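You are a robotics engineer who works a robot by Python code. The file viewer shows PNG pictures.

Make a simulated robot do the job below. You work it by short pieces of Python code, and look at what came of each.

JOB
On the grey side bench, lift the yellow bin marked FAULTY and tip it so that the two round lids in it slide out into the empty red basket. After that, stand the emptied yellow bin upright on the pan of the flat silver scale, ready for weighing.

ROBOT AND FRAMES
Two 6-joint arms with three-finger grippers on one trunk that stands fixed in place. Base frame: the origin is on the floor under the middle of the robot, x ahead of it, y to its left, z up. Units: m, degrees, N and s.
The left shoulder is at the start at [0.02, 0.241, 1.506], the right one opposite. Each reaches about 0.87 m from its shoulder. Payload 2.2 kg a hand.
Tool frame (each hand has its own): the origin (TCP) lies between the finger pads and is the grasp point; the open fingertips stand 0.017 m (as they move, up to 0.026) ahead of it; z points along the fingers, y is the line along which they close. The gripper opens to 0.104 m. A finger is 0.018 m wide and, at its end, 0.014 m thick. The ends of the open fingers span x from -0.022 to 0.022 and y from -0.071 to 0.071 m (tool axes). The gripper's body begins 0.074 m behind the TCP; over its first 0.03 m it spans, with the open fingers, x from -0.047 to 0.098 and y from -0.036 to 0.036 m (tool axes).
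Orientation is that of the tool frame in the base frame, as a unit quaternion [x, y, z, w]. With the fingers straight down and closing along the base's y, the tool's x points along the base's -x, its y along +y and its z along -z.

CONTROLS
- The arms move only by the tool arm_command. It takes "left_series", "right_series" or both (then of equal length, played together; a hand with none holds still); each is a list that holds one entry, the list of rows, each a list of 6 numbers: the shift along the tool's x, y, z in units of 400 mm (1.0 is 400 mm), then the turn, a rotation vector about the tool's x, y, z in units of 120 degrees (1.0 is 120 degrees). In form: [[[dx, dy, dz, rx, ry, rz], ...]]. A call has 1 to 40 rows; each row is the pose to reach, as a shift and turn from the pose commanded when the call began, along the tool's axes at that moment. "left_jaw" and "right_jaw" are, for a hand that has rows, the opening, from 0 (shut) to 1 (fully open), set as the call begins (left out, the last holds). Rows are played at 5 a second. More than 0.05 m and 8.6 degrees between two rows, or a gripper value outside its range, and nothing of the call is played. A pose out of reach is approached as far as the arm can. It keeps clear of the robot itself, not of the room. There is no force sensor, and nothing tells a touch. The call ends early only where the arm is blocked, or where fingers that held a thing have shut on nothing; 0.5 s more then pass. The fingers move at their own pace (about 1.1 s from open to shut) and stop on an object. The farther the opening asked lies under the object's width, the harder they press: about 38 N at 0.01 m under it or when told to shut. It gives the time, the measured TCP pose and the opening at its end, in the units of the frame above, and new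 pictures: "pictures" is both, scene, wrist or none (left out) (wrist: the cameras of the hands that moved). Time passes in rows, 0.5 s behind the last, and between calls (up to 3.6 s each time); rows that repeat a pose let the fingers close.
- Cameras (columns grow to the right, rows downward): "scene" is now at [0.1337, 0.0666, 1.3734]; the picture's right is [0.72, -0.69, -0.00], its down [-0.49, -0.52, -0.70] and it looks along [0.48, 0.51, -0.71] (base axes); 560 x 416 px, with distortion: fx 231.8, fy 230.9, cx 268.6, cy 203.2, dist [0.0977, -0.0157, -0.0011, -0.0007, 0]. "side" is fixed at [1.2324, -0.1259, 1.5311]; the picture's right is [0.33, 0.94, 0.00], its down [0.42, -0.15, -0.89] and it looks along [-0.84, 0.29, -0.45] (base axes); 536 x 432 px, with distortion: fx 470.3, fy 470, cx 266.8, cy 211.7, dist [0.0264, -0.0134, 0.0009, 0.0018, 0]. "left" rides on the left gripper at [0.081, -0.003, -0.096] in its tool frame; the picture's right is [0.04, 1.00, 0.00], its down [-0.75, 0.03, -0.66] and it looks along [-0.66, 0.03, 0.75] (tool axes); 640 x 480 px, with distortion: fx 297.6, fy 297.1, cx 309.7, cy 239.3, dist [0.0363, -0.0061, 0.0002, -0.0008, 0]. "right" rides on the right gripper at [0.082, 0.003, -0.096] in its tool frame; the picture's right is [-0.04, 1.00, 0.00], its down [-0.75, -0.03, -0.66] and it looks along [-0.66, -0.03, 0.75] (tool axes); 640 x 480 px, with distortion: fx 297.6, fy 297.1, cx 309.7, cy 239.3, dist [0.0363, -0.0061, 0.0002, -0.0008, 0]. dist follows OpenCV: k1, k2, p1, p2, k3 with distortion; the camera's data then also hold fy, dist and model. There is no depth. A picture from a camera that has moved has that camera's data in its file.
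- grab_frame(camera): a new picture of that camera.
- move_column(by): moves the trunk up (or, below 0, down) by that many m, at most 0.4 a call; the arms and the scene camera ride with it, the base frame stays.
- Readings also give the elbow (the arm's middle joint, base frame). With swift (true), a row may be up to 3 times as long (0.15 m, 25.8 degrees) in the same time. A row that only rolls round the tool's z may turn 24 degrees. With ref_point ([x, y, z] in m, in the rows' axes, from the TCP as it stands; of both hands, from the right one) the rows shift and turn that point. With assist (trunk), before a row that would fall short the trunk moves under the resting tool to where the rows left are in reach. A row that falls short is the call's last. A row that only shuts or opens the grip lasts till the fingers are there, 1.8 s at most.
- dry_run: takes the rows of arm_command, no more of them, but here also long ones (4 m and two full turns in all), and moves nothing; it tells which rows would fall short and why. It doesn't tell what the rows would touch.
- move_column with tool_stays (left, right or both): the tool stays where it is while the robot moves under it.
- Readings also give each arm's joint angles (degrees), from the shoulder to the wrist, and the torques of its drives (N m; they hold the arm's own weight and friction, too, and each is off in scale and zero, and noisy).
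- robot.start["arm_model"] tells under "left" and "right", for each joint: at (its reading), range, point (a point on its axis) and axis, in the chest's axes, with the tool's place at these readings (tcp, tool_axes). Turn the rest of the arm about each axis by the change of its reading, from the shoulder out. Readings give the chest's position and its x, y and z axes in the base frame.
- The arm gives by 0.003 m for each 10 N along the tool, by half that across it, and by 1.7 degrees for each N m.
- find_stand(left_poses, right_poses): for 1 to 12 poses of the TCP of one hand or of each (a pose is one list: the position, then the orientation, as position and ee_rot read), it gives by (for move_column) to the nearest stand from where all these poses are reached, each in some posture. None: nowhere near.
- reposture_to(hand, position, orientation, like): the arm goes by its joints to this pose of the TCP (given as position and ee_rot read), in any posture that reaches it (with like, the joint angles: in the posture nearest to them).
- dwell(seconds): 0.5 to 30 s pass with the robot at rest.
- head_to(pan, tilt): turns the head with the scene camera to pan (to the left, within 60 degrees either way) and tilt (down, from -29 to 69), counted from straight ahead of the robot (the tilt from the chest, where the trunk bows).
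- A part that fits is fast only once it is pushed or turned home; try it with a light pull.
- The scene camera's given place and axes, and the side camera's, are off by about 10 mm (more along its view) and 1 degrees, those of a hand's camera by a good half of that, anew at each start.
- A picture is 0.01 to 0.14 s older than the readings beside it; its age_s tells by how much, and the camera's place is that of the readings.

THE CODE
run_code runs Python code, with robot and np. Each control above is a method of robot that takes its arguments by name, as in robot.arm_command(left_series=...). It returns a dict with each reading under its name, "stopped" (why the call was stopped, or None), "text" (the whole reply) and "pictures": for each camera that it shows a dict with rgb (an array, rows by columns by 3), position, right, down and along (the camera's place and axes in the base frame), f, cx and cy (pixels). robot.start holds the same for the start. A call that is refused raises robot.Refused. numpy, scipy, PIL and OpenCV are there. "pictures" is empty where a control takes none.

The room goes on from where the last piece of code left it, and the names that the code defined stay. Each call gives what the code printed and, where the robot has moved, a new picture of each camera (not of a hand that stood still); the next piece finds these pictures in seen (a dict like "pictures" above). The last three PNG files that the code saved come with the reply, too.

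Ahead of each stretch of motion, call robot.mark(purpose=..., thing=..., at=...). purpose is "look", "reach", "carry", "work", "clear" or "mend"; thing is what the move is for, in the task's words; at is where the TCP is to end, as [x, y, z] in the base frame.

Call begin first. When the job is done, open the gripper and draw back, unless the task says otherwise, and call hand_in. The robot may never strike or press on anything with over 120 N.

Request:
begin()

```text
The code runs in /workdir/runs/start0.
clock: 0.0
left_position: [0.3996, 0.4207, 1.3483]
left_ee_rot: [0.0, 1.0, 0.0, 0.0]
left_opening: 0.104
left_joint angles: [-20.3, 135.6, 0.0, 111.3, 127.2, -55.4, 18.0]
left_joint torques: [12.01, 7.42, 0.01, -6.14, -0.04, -0.05, 0.05]
left_elbow: [0.1338, 0.4809, 1.7276]
right_position: [0.5161, -0.242, 1.118]
right_ee_rot: [0.0, 1.0, 0.0, 0.0]
right_opening: 0.104
right_joint angles: [29.5, 0.0, 0.0, 85.8, 0.0, -115.2, 0.0]
right_joint torques: [19.8, -0.73, -0.66, 8.01, 0.05, -0.12, -0.04]
right_elbow: [0.2169, -0.2418, 1.22]
trunk travel left (down, up): [-0.698, 0.044]
chest position: [0.0015, -0.0005, 1.5058]
chest axes: [[1.0, 0.0, -0.0009], [0.0, 1.0, -0.0001], [0.0009, 0.0001, 1.0]]
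head pan, tilt: [46.4, 45.3]
at 0 s; pictures: scene, right, left, side
```

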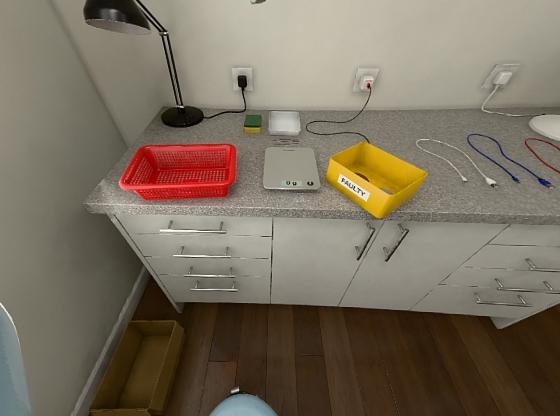

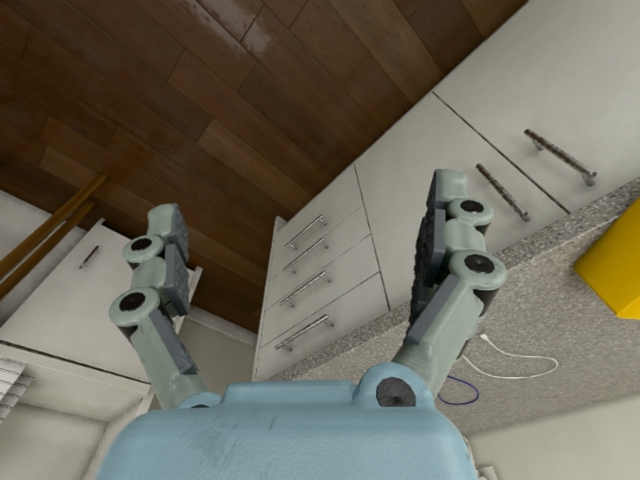

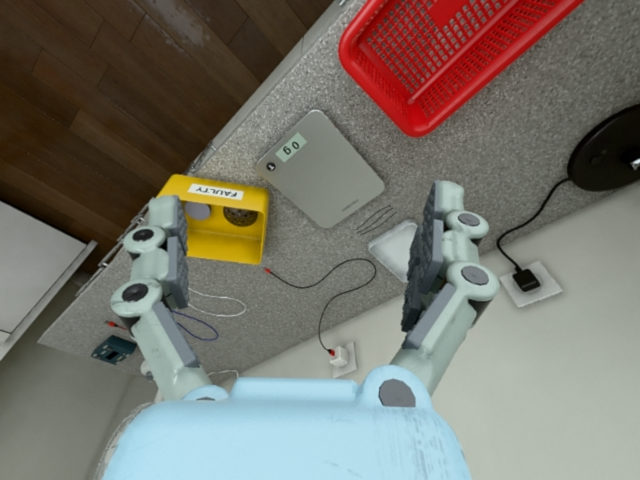

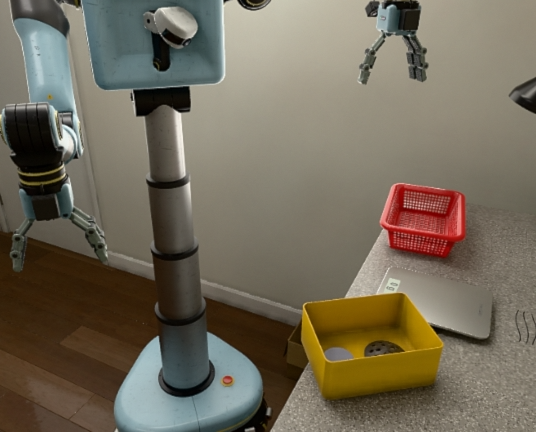

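```python
import cv2, json
from PIL import Image
S=robot.start
print(S.keys())
P0=S['pictures']
for k,v in P0.items():
    print(k,{a:(b if a!='rgb' else b.shape) for a,b in v.items()})
print(json.dumps(S['arm_model'],default=str))
def crop(p,box,s,name,grid=True):
    im=p['rgb'] if isinstance(p,dict) else p
    x0,y0,x1,y1=box
    c=cv2.resize(np.ascontiguousarray(im[y0:y1,x0:x1]),None,fx=s,fy=s,interpolation=cv2.INTER_CUBIC)
    if grid:
        st=10 if s>=5 else 20
        for x in range((x0//st+1)*st,x1,st):
            X=int((x-x0+.5)*s); cv2.line(c,(X,0),(X,8),(0,255,255),1); cv2.putText(c,str(x),(X-12,20),0,0.35,(0,255,255),1)
        for y in range((y0//st+1)*st,y1,st):
            Y=int((y-y0+.5)*s); cv2.line(c,(0,Y),(8,Y),(0,255,255),1); cv2.putText(c,str(y),(10,Y+4),0,0.35,(0,255,255),1)
    Image.fromarray(c).save(name)
crop(P0['scene'],(310,125,440,230),8,'a.png')
crop(P0['side'],(285,255,505,415),5,'b.png')
crop(P0['left'],(140,150,290,280),7,'c.png')
```

```text
dict_keys(['stopped', 'text', 'clock', 'left_position', 'left_ee_rot', 'left_opening', 'left_joint angles', 'left_joint torques', 'left_elbow', 'right_position', 'right_ee_rot', 'right_opening', 'right_joint angles', 'right_joint torques', 'right_elbow', 'trunk travel left (down, up)', 'chest position', 'chest axes', 'head pan, tilt', 'pictures', 'arm_model'])
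scene {'position': array([0.1337, 0.0666, 1.3734]), 'right': array([ 7.246e-01, -6.891e-01, -2.000e-04]), 'down': array([-0.4904, -0.5155, -0.7027]), 'along': array([ 0.4842,  0.5093, -0.7115]), 'f': 231.8, 'cx': 268.6, 'cy': 203.2, 'fy': 230.9, 'dist': array([ 0.0977, -0.0157, -0.0011, -0.0007,  0.    ]), 'model': 'radial', 'age_s': 0.053, 'rgb': (416, 560, 3)}
right {'position': array([ 0.4344, -0.2378,  1.2132]), 'right': array([ 4.020e-02,  9.992e-01, -2.000e-04]), 'down': array([ 0.7539, -0.0302,  0.6562]), 'along': array([ 0.6556, -0.0264, -0.7545]), 'f': 297.6, 'cx': 309.7, 'cy': 239.3, 'fy': 297.1, 'dist': array([ 0.0363, -0.0061,  0.0002, -0.0008,  0.    ]), 'model': 'radial', 'age_s': 0.047, 'rgb': (480, 640, 3)}
left {'position': array([0.3186, 0.4176, 1.4447]), 'right': array([-3.880e-02,  9.993e-01, -4.000e-04]), 'down': array([0.7533, 0.0295, 0.657 ]), 'along': array([ 0.6565,  0.0252, -0.7539]), 'f': 297.6, 'cx': 309.7, 'cy': 239.3, 'fy': 297.1, 'dist': array([ 0.0363, -0.0061,  0.0002, -0.0008,  0.    ]), 'model': 'radial', 'age_s': 0.021, 'rgb': (480, 640, 3)}
side {'position': array([ 1.2324, -0.1259,  1.5311]), 'right': array([0.3298, 0.9441, 0.    ]), 'down': array([ 0.4231, -0.1478, -0.894 ]), 'along': array([-0.8439,  0.2948, -0.4482]), 'f': 470.3, 'cx': 266.8, 'cy': 211.7, 'fy': 470.0, 'dist': array([ 0.0264, -0.0134,  0.0009,  0.0018,  0.    ]), 'model': 'radial', 'age_s': 0.026, 'rgb': (432, 536, 3)}
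{"left": {"at": [-20.29, 135.64, 0.0, 111.3, 127.25, -55.45, 17.98], "range": [[-66.0, 170.0], [-23.0, 147.0], [0.0, 0.0], [2.0, 144.0], [-164.0, 164.0], [-115.0, 115.0], [-172.0, 172.0]], "point": [[0.0195, 0.17, 0.0003], [0.0195, 0.241, 0.0003], [0.045, 0.313, 0.0693], [0.133, 0.4809, 0.22], [0.2299, 0.475, 0.1777], [0.3988, 0.4203, 0.0557], [0.3988, 0.4203, 0.0007]], "axis": [[0.0, -1.0, -0.0001], [0.9381, 0.0, -0.3464], [0.0, 0.0, 0.0], [-0.2422, 0.7151, -0.6557], [-0.784, 0.2539, 0.5665], [-0.3084, -0.9513, -0.0004], [-0.001, -0.0001, 1.0]], "slides": [false, false, false, false, false, false, false], "tcp": [0.399, 0.4203, -0.1565], "tool_axes": [[-1.0, -0.0003, -0.001], [-0.0003, 1.0, 0.0001], [0.001, 0.0001, -1.0]]}, "right": {"at": [29.46, 0.0, 0.0, 85.76, 0.0, -115.17, 0.0], "range": [[-66.0, 170.0], [-23.0, 147.0], [0.0, 0.0], [2.0, 144.0], [-164.0, 164.0], [-115.0, 115.0], [-172.0, 172.0]], "point": [[0.0195, -0.1704, 0.0002], [0.0195, -0.2414, 0.0002], [0.0701, -0.2414, -0.0894], [0.2148, -0.2414, -0.2836], [0.3195, -0.2414, -0.2679], [0.5144, -0.2414, -0.176], [0.5144, -0.2414, -0.231]], "axis": [[0.0, -1.0, -0.0001], [-0.8705, 0.0001, -0.4921], [0.0, 0.0, 0.0], [0.0, -1.0, -0.0001], [0.9046, -0.0001, 0.4263], [0.0, -1.0, -0.0001], [0.0012, 0.0001, -1.0]], "slides": [false, false, false, false, false, false, false], "tcp": [0.5146, -0.2413, -0.3882], "tool_axes": [[-1.0, 0.0, -0.0012], [0.0, 1.0, 0.0001], [0.0012, 0.0001, -1.0]]}}
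at 0 s; pictures: a.png, b.png, c.png
```

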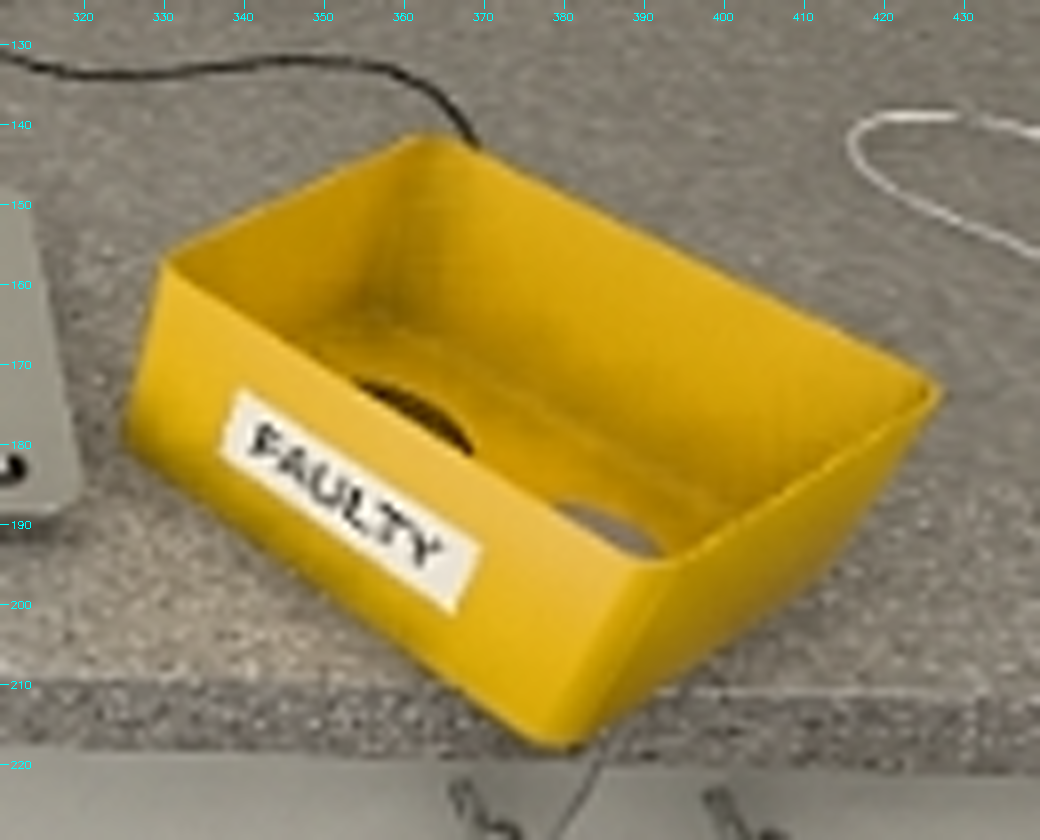

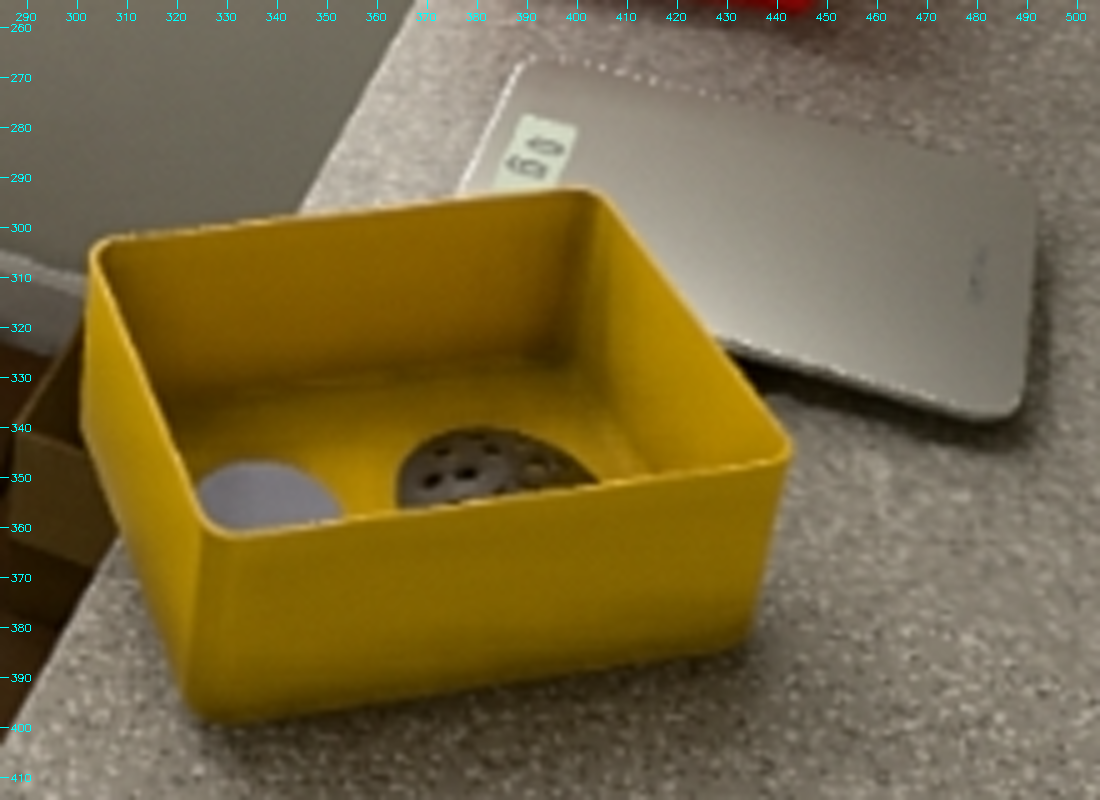

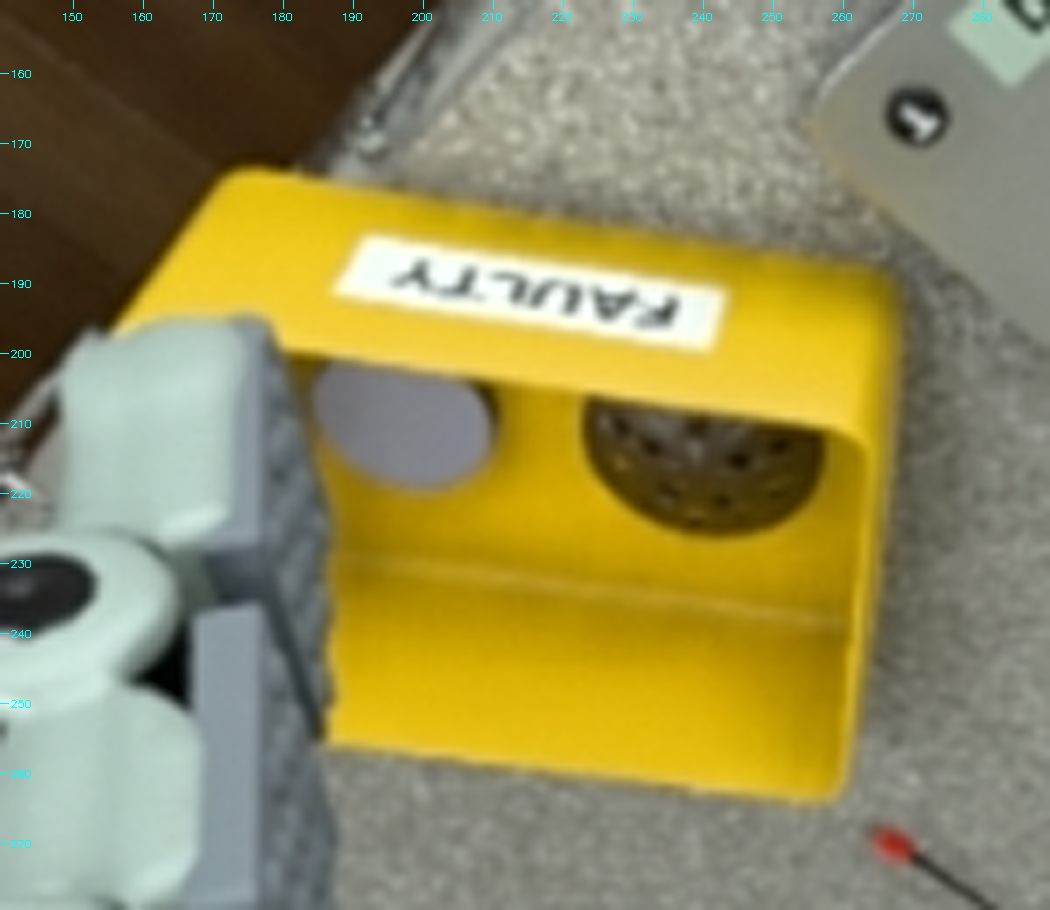

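```python
crop(P0['scene'],(110,100,330,220),5,'a.png')
crop(P0['side'],(365,170,505,350),6,'b.png')
crop(P0['left'],(240,0,600,300),3,'c.png')
```

```text
at 0 s; pictures: a.png, b.png, c.png
```

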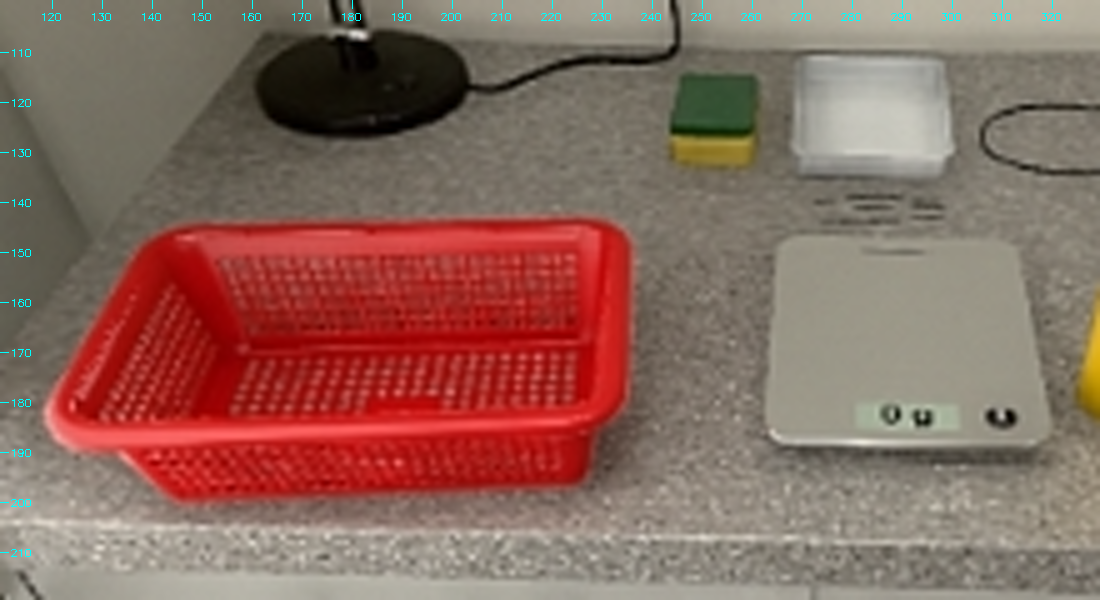

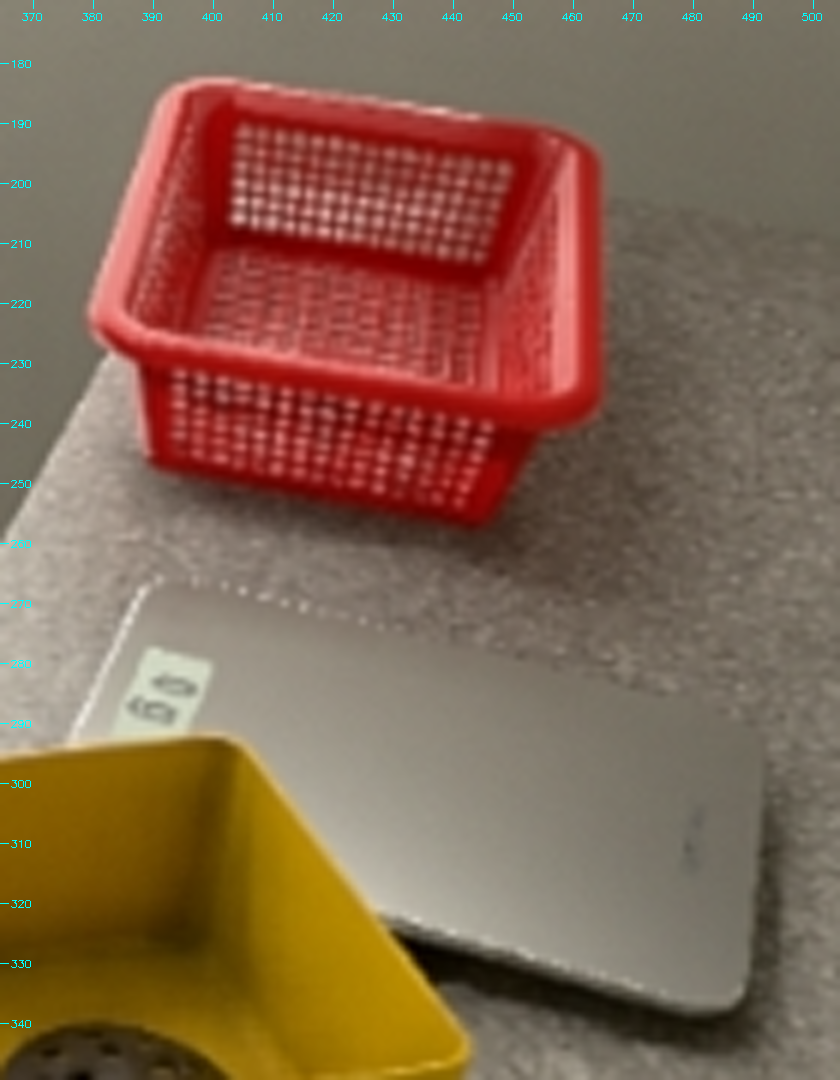

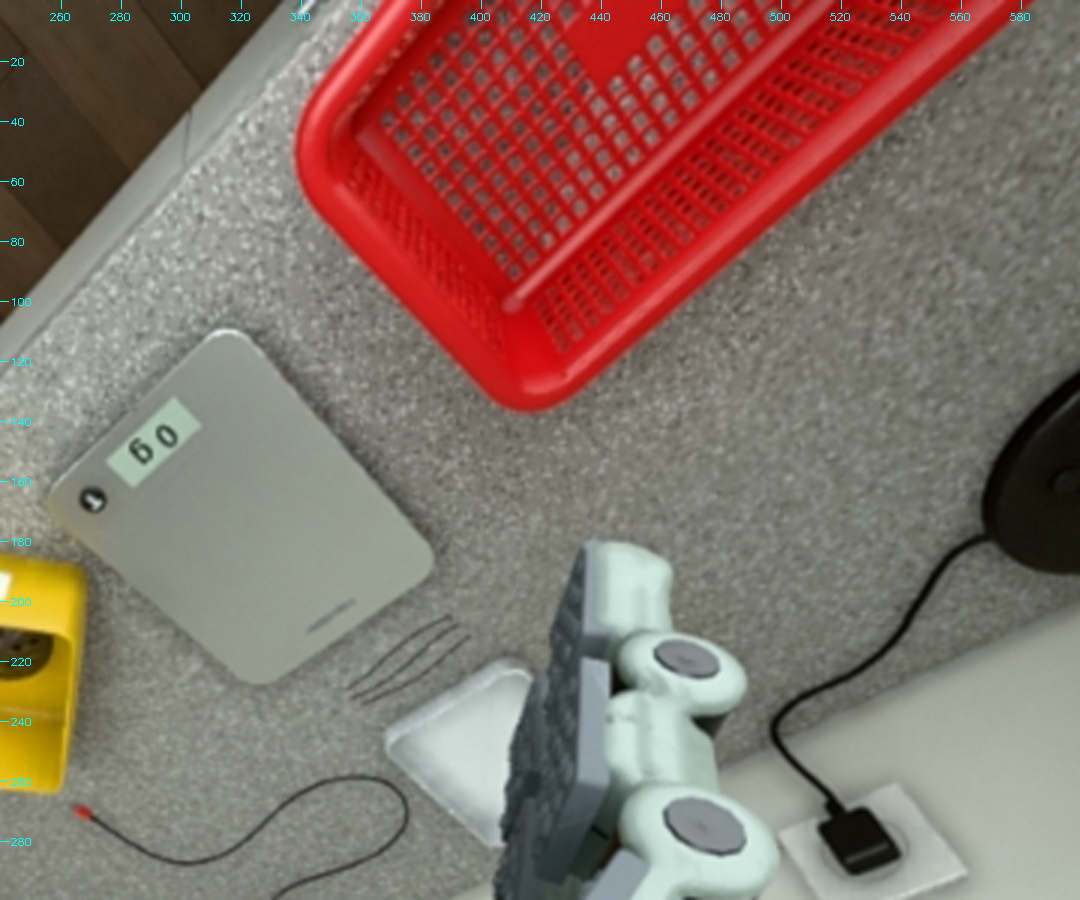

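```python
from scipy.spatial.transform import Rotation as R
from scipy.optimize import least_squares
np.set_printoptions(precision=4,suppress=True,linewidth=160)
def Km(p): return np.array([[p['f'],0,p['cx']],[0,p['fy'],p['cy']],[0,0,1]])
def Rc(p): return np.array([p['right'],p['down'],p['along']])
def ray(p,uv):
    n=cv2.undistortPoints(np.array([[uv]],float),Km(p),np.array(p['dist'],float))[0,0]
    d=Rc(p).T@np.array([n[0],n[1],1]); return np.array(p['position']),d/np.linalg.norm(d)
def proj(p,X):
    X=np.atleast_2d(np.array(X,float)); c=(X-p['position'])@Rc(p).T
    return cv2.projectPoints(c,np.zeros(3),np.zeros(3),Km(p),np.array(p['dist'],float))[0][:,0]
def tri(obs):
    A=np.zeros((3,3));b=np.zeros(3)
    for p,uv in obs:
        o,d=ray(p,uv);M=np.eye(3)-np.outer(d,d);A+=M;b+=M@o
    X=np.linalg.solve(A,b)
    return X,[np.round(proj(p,X)[0]-uv,1) for p,uv in obs]
def onz(p,uv,z):
    o,d=ray(p,uv);return o+d*(z-o[2])/d[2]
pts={
'A':dict(scene=(329.5,157.5),side=(403.5,291.5),left=(264.5,211)),
'B':dict(scene=(362.5,140.5),side=(444.5,346),left=(260,264.5)),
'C':dict(scene=(428.5,173),side=(326,362.5)),
'D':dict(scene=(391,196),side=(302,302.5)),
'Ab':dict(scene=(324.5,180),left=(268.5,188)),
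'Db':dict(scene=(379,219),left=(173,173)),
'disp':dict(scene=(290.7,182.5),side=(391,286),left=(290.7,146.5)),
'btn':dict(scene=(309.7,182.7),left=(270.5,166.2)),
'sFL':dict(scene=(262.5,188.3),side=(389,265),left=(315,105.5)),
'sBL':dict(scene=(265,146.5),side=(493,290),left=(387.5,187)),
'sBR':dict(scene=(312.5,147),side=(489,340),left=(325,231)),
'sFR':dict(scene=(320,188.7),left=(253,166)),
'logo':dict(scene=(288,149.5),side=(480,309),left=(350,204.7)),
'kFR':dict(scene=(235,184),side=(378,224),left=(333,52)),
'kBR':dict(scene=(236,143),side=(465,239),left=(415,143)),
'kFL':dict(scene=(117,188),side=(393,181.5)),
'kBL':dict(scene=(141,144.5),side=(465,191.5)),
'plug':dict(scene=(242,81),left=(526,280)),
'labTL':dict(scene=(339.5,173),left=(241.3,199.7)),
'labTR':dict(scene=(369.7,192.7),left=(187,191.5)),
'labBR':dict(scene=(366.4,201.4),left=(192,183)),
'labBL':dict(scene=(337,181),left=(243.5,190.7)),
}
for k,o in pts.items():
    print(k,*tri([(P0[c],uv) for c,uv in o.items()]))
crop(P0['right'],(440,140,640,420),4,'a.png')
```

```text
A [0.6367 0.349  1.0021] [array([ 0.2, -1.4]), array([-1.4,  1.1]), array([ 0.7, -0.9])]
B [0.7784 0.3315 1.0007] [array([ 0.7, -0.6]), array([-0.7,  0.1]), array([ 1. , -0.7])]
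C [0.7493 0.1377 0.9997] [array([-0.4, -0.3]), array([-0.7,  0.4])]
D [0.604  0.1594 1.002 ] [array([-0.5, -0.6]), array([-0.8,  0.4])]
Ab [0.6393 0.3473 0.9175] [array([ 0.8, -0.4]), array([ 0.6, -1.1])]
Db [0.6191 0.1594 0.9092] [array([ 0.7, -0.4]), array([ 0.5, -0.8])]
disp [0.5388 0.3949 0.9391] [array([ 1.2, -0.9]), array([-0.5,  0.3]), array([ 1.4, -2. ])]
btn [0.579  0.3569 0.9371] [array([ 1.3, -0.7]), array([ 1., -2.])]
sFL [0.4667 0.435  0.9378] [array([ 1.7, -1.6]), array([-0.8,  0.8]), array([ 2., -4.])]
sBL [0.6174 0.5872 0.9371] [array([ 1.3, -0.4]), array([-2. ,  0.5]), array([ 3.1, -0.5])]
sBR [0.7348 0.4724 0.9354] [array([ 1.2, -0.3]), array([-1.7,  0.1]), array([ 2.3, -0.5])]
sFR [0.5834 0.3233 0.9323] [array([ 1. , -0.5]), array([ 0.8, -1.5])]
logo [0.6601 0.518  0.938 ] [array([ 1.3, -0.4]), array([-1.4,  0.1]), array([ 2.4, -0.9])]
kFR [0.3839 0.4499 0.9964] [array([ 0.7, -2.8]), array([-0.7,  1.9]), array([ 0.3, -5.5])]
kBR [0.5039 0.5954 0.9949] [array([ 1.3, -0.9]), array([-2.8,  1.3]), array([ 4.7, -0.6])]
kFL [0.1672 0.6289 0.9951] [array([-1.3, -1.9]), array([-1. ,  1.5])]
kBL [0.2889 0.7803 0.9939] [array([-0.7, -1.1]), array([-0.6,  1.1])]
plug [0.7504 0.8621 1.0473] [array([ 0.8, -0.4]), array([ 1.2, -1.4])]
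labTL [0.6322 0.303  0.9733] [array([ 1. , -0.6]), array([ 0.8, -1.4])]
labTR [0.6198 0.2057 0.9717] [array([ 1. , -0.6]), array([ 0.7, -1.3])]
labBR [0.6208 0.2051 0.9402] [array([ 0.9, -0.5]), array([ 0.6, -1.1])]
labBL [0.6298 0.3027 0.946 ] [array([ 0.9, -0.5]), array([ 0.7, -1.2])]
at 0 s; pictures: a.png
```

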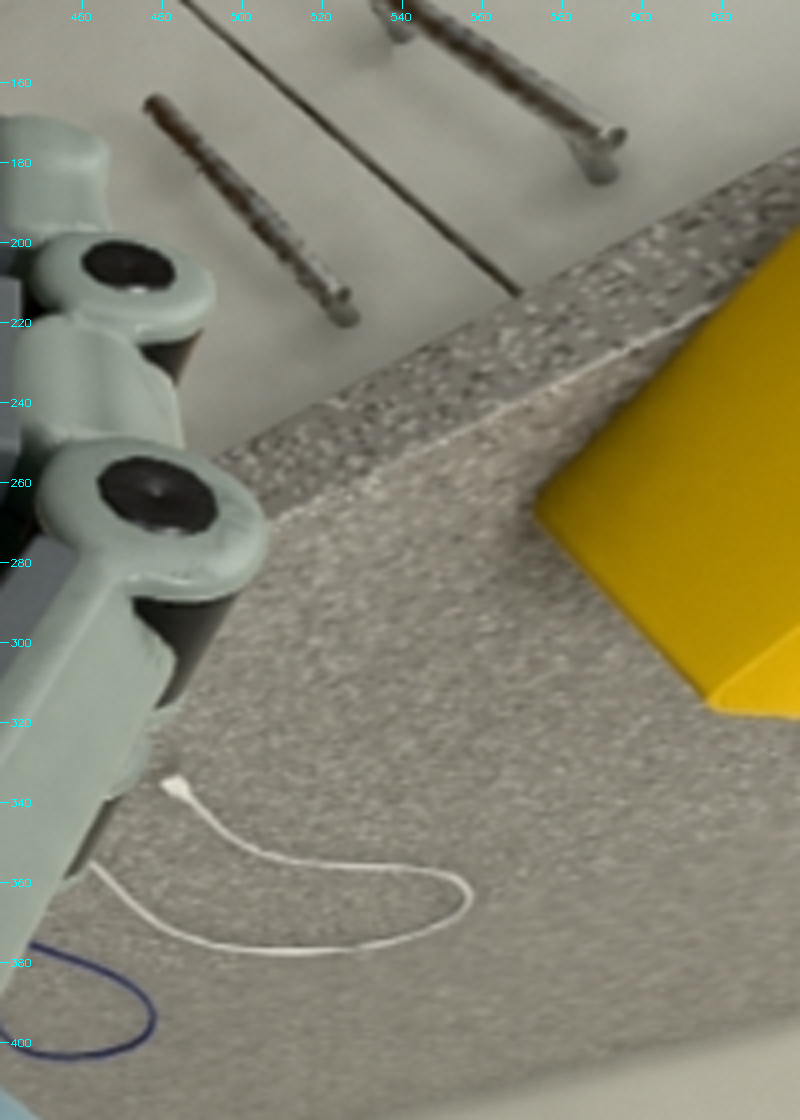

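```python
crop(P0['scene'],(60,0,290,135),4,'a.png')
crop(P0['side'],(340,0,536,130),5,'b.png')
crop(P0['scene'],(340,60,560,275),5,'c.png')
```

```text
at 0 s; pictures: a.png, b.png, c.png
```

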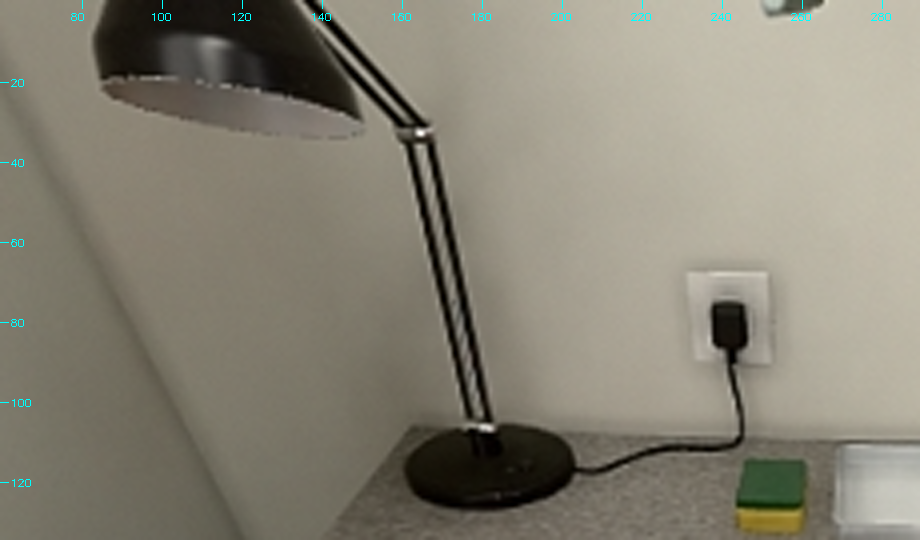

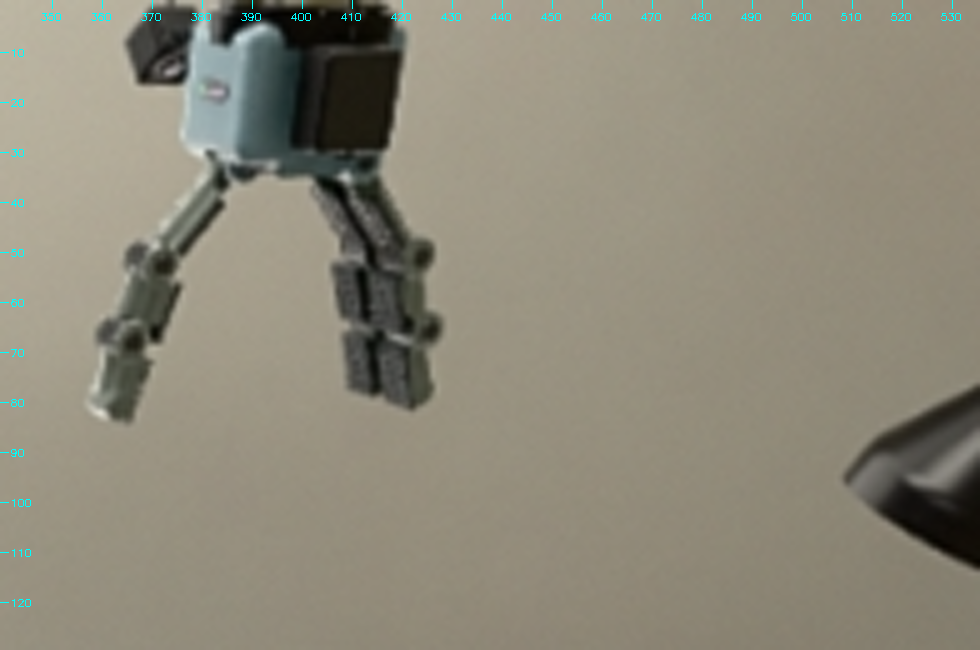

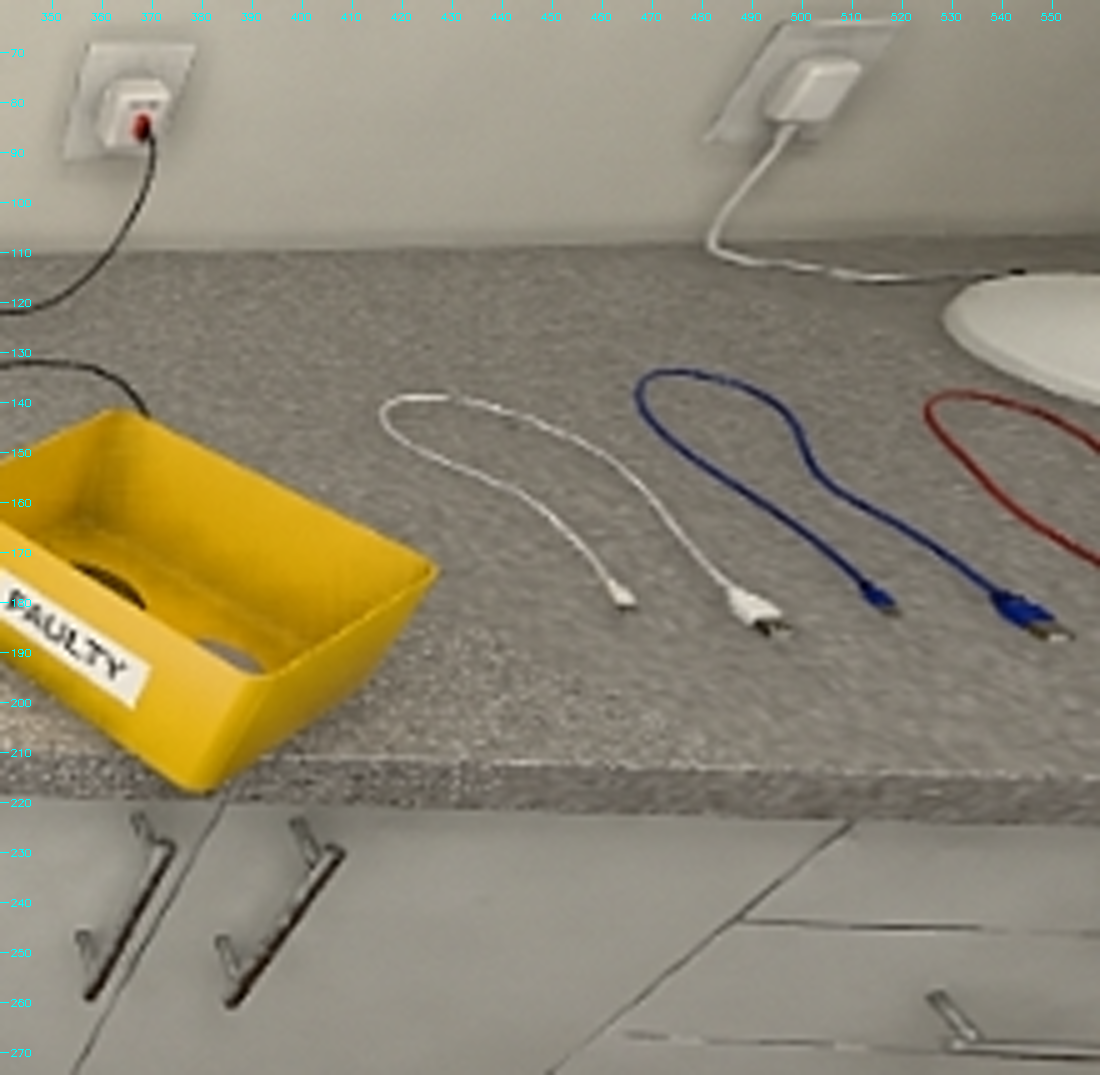

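```python
crop(P0['side'],(0,150,130,290),7,'a.png')
crop(P0['left'],(160,240,390,400),5,'b.png')
crop(P0['right'],(90,150,520,430),2,'c.png')
```

```text
at 0 s; pictures: a.png, b.png, c.png
```

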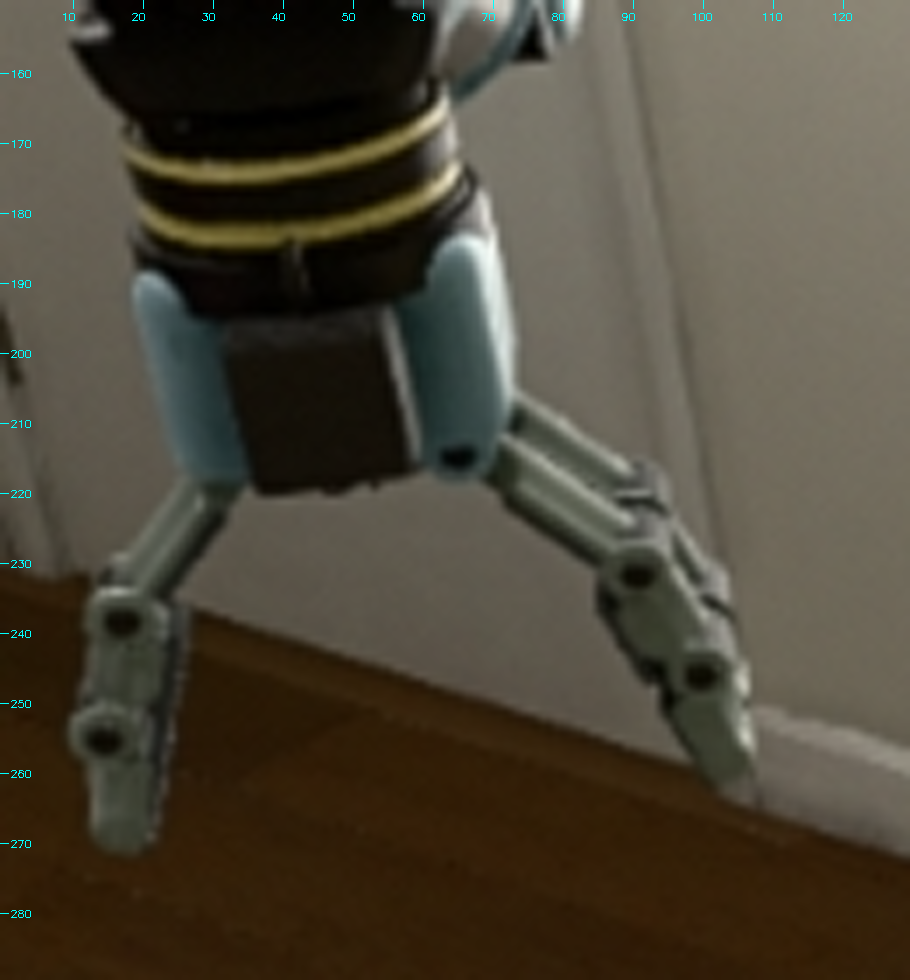

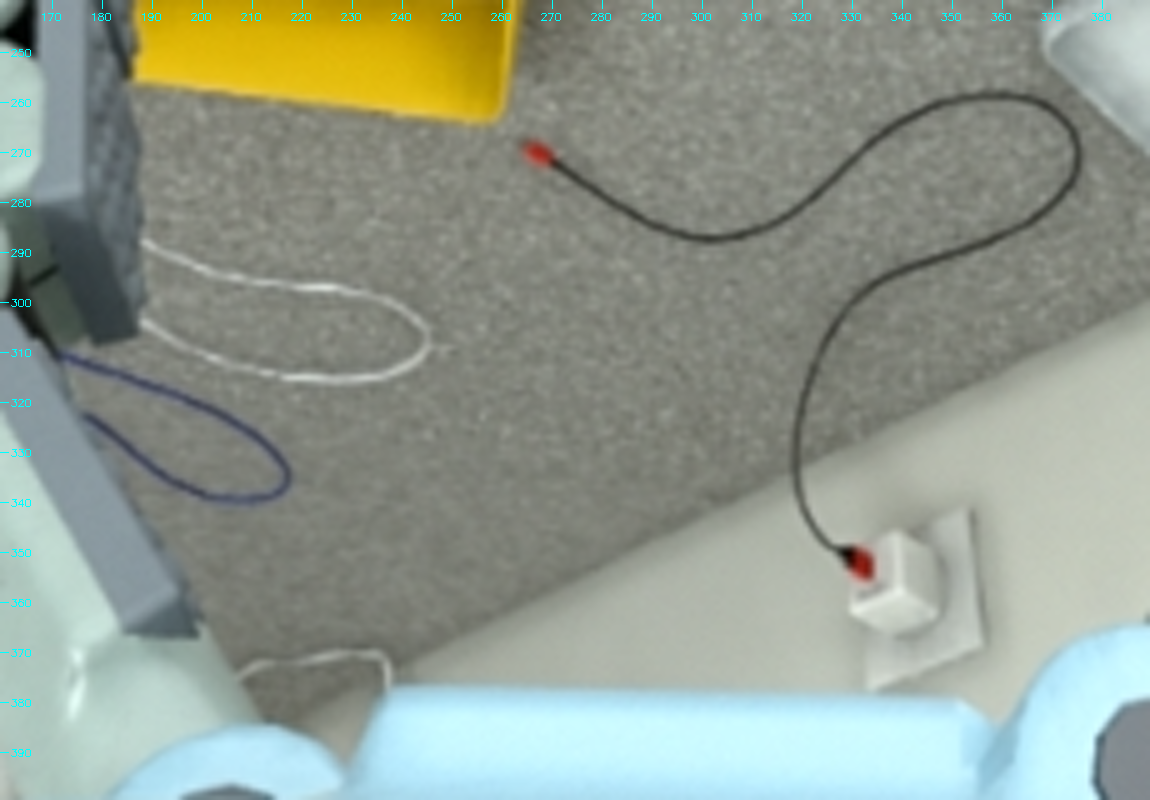

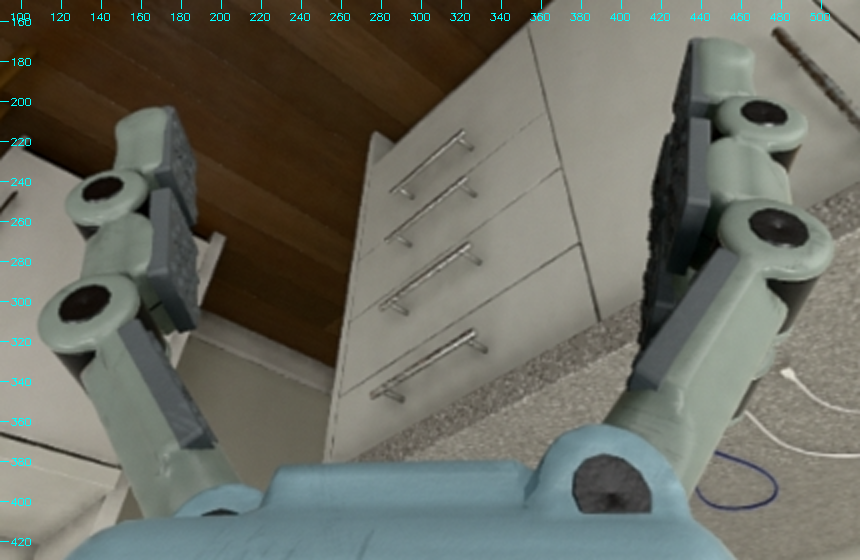

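```python
pts['C']['right']=(615,317.5)
pts.update({
'h1t':dict(scene=(372.7,229),right=(593,173.5)),
'h1b':dict(scene=(357.6,258.5),right=(527,132)),
'h2t':dict(scene=(406.5,230),right=(525,213)),
'h2b':dict(scene=(386,260),right=(478,165)),
'wplug':dict(scene=(464,178.5),right=(483.5,336)),
'j1':dict(scene=(487.5,243.5),right=(379.5,270.5)),
'rplug':dict(scene=(368,85),left=(331.5,352.3)),
'o2bl':dict(scene=(352.5,91),left=(353.5,340.7)),
'o2tl':dict(scene=(357.5,68.3),left=(356,368.5)),
'o2tr':dict(scene=(378.7,68.3),left=(333,377.5)),
'o1bl':dict(scene=(233,90),left=(538.5,261)),
'o1br':dict(scene=(252.7,90),left=(499.5,277)),
'o1tl':dict(scene=(231,67.3),left=(562,290.7)),
})
use=[k for k in pts if k not in('kFR','kBR','kFL','kBL','Ab','Db')]
cams=['scene','side','left','right']
def adj(p,v):
    q=dict(p);Rr=R.from_rotvec(v[3:]).as_matrix()
    q['position']=p['position']+v[:3]
    for a in('right','down','along'):q[a]=Rr@p[a]
    return q
X0=np.array([tri([(P0[c],uv) for c,uv in pts[k].items()])[0] for k in use])
Lp=np.array(S['left_position']);Rp=np.array(S['right_position'])
known=[('side',Lp+[0,-0.063,-0.016],(362,82)),('side',Lp+[0,0.063,-0.016],(418,78.5)),('side',Rp+[0,-0.063,-0.016],(17,268.5)),('side',Rp+[0.013,0.063,-0.016],(104,258.5))]
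for c,X,uv in known: print(proj(P0[c],X),uv)
def res(x):
    r=[];C={}
    for i,c in enumerate(cams):
        v=x[6*i:6*i+6];C[c]=adj(P0[c],v);s=1 if i<2 else .55
        r+=list(v[:3]/(0.007*s))+list(v[3:]/(np.radians(.65)*s))
    X=x[24:].reshape(-1,3)
    for k,XX in zip(use,X):
        for c,uv in pts[k].items(): r+=list((proj(C[c],XX)[0]-uv)/0.7)
    for c,XX,uv in known: r+=list((proj(C[c],XX)[0]-uv)/1.5)
    for grp in(['A','B','C','D'],['disp','btn','sFL','sBL','sBR','sFR','logo']):
        z=np.array([X[use.index(k),2] for k in grp]); r+=list((z-z.mean())/0.001)
    return np.array(r)
sol=least_squares(res,np.r_[np.zeros(24),X0.ravel()],loss='soft_l1',x_scale=0.01)
CA={c:adj(P0[c],sol.x[6*i:6*i+6]) for i,c in enumerate(cams)}
CV={c:sol.x[6*i:6*i+6] for i,c in enumerate(cams)}
for c in cams: print(c,CV[c][:3],np.degrees(CV[c][3:]))
W={}
for k,o in pts.items():
    X,e=tri([(CA[c],uv) for c,uv in o.items()]);W[k]=X;print(k,X,e)
zb=0.915
for uv in[(85,204),(200,207),(320,209.5),(420,211.5),(550,214.5),(163,106),(290,109),(480,107.5)]: print('edge',onz(CA['scene'],uv,zb))
print('lampbase',onz(CA['scene'],(182,116),0.93))
print('lamp tip',tri([(CA['scene'],(90,19)),(CA['side'],(508,95))]),tri([(CA['scene'],(120,20)),(CA['side'],(536,113))]))
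```

```text
[[358.7082  87.6041]] (362, 82)
[[413.2639  83.1084]] (418, 78.5)
[[  9.4919 279.8003]] (17, 268.5)
[[ 94.2416 269.2087]] (104, 258.5)
scene [ 0.0079 -0.0038 -0.0017] [-0.5547 -0.1129 -0.2156]
side [ 0.0099 -0.0091 -0.0028] [ 0.1058 -0.5017  0.2982]
left [-0.0033 -0.0027  0.0052] [-0.0211 -0.154  -0.1445]
right [-0.0024  0.0021  0.0016] [0.1327 0.0738 0.2324]
A [0.6471 0.3411 0.9943] [array([-0.4, -0.3]), array([-0.4,  0.5]), array([-0.3,  0.2])]
B [0.7904 0.3232 0.9945] [array([ 0.4, -0.1]), array([ 0.3, -0.1]), array([ 0.2, -0.4])]
C [0.7638 0.1275 0.9948] [array([-0.,  0.]), array([0. , 0.1]), array([0.2, 0. ])]
D [0.618  0.1494 0.9956] [array([0.1, 0.1]), array([ 0.2, -0. ])]
Ab [0.6489 0.34   0.9105] [array([-0.2,  0.1]), array([-0.2,  0.3])]
Db [0.6234 0.1502 0.9085] [array([-0.4,  0.2]), array([-0.3,  0.5])]
disp [0.5478 0.3881 0.9293] [array([0.1, 0.3]), array([ 0.4, -0.3]), array([-0.1,  0.1])]
btn [0.5873 0.3498 0.9305] [array([ 0.1, -0. ]), array([ 0.1, -0.1])]
sFL [0.4745 0.429  0.9272] [array([ 0.3, -0.2]), array([0.3, 0.1]), array([-0.1, -0.9])]
sBL [0.6268 0.5828 0.928 ] [array([-0.1, -0.1]), array([-0.3,  0.2]), array([0.1, 0.2])]
sBR [0.746  0.4661 0.9276] [array([ 0.3, -0. ]), array([-0.4,  0. ]), array([ 0.5, -0.1])]
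sFR [0.5909 0.3155 0.9268] [array([-0.2,  0.1]), array([-0.1,  0.2])]
logo [0.6704 0.5126 0.9294] [array([0.2, 0. ]), array([ 0.2, -0.1]), array([ 0.1, -0.2])]
kFR [0.3899 0.4445 0.9859] [array([-1.1, -0.9]), array([0.6, 0.9]), array([-2.8, -0.5])]
kBR [0.5115 0.5917 0.9856] [array([-0.5, -0.3]), array([-0.9,  0.6]), array([0.3, 1.1])]
kFL [0.1779 0.617  0.9871] [array([-0.4, -0.7]), array([-0.4,  0.5])]
kBL [0.2994 0.7674 0.9864] [array([-0.3, -0.6]), array([-0.3,  0.6])]
plug [0.7895 0.8939 1.0212] [array([-0.1,  0. ]), array([-0.1,  0.1])]
labTL [0.6403 0.2949 0.9684] [array([ 0., -0.]), array([ 0. , -0.1])]
labTR [0.6249 0.1966 0.9701] [array([ 0.1, -0. ]), array([ 0. , -0.1])]
labBR [0.6261 0.196  0.9383] [array([-0.2,  0.1]), array([-0.1,  0.2])]
labBL [0.6379 0.2946 0.9409] [array([-0.1,  0.1]), array([-0.1,  0.1])]
h1t [0.6588 0.1579 0.8288] [array([-0. ,  0.1]), array([0.2, 0.2])]
h1b [0.6622 0.1574 0.664 ] [array([ 0. , -0.2]), array([-0.1, -0.3])]
h2t [0.7226 0.0918 0.8312] [array([-0., -0.]), array([ 0.1, -0. ])]
h2b [0.7247 0.0904 0.6657] [array([-0., -0.]), array([ 0.1, -0. ])]
wplug [0.9352 0.063  0.9165] [array([-0., -0.]), array([ 0.1, -0. ])]
j1 [ 0.9503 -0.0898  0.7354] [array([-0., -0.]), array([ 0. , -0.1])]
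rplug [1.1065 0.5048 1.0265] [array([ 0. , -0.1]), array([ 0. , -0.1])]
o2bl [1.1264 0.5737 0.9804] [array([-0.5,  0.4]), array([-0.3,  0.7])]
o2tl [1.1115 0.5694 1.069 ] [array([-0.,  0.]), array([-0.,  0.])]
o2tr [1.1687 0.5121 1.0681] [array([ 0.1, -0.1]), array([ 0.1, -0.2])]
o1bl [0.7695 0.9336 0.9812] [array([ 0.2, -0.1]), array([ 0.3, -0.3])]
o1br [0.8239 0.8704 0.9846] [array([-0.3,  0.2]), array([-0.4,  0.5])]
o1tl [0.766  0.9269 1.0671] [array([ 0.1, -0. ]), array([ 0.1, -0.1])]
edge [0.105  0.7058 0.915 ]
edge [0.3093 0.498  0.915 ]
edge [0.5365 0.2708 0.915 ]
edge [0.7169 0.0912 0.915 ]
edge [ 0.9243 -0.117   0.915 ]
edge [0.5295 1.1304 0.915 ]
edge [0.9299 0.7422 0.915 ]
edge [1.4832 0.18   0.915 ]
lampbase [0.5296 0.9661 0.93  ]
lamp tip (array([0.3251, 0.8109, 1.2564]), [array([0.5, 0.8]), array([ 0.2, -0.5])]) (array([0.3947, 0.8374, 1.2371]), [array([3.3, 6.1]), array([ 1.5, -4.7])])
at 0 s; pictures: none, as the robot has not moved
```

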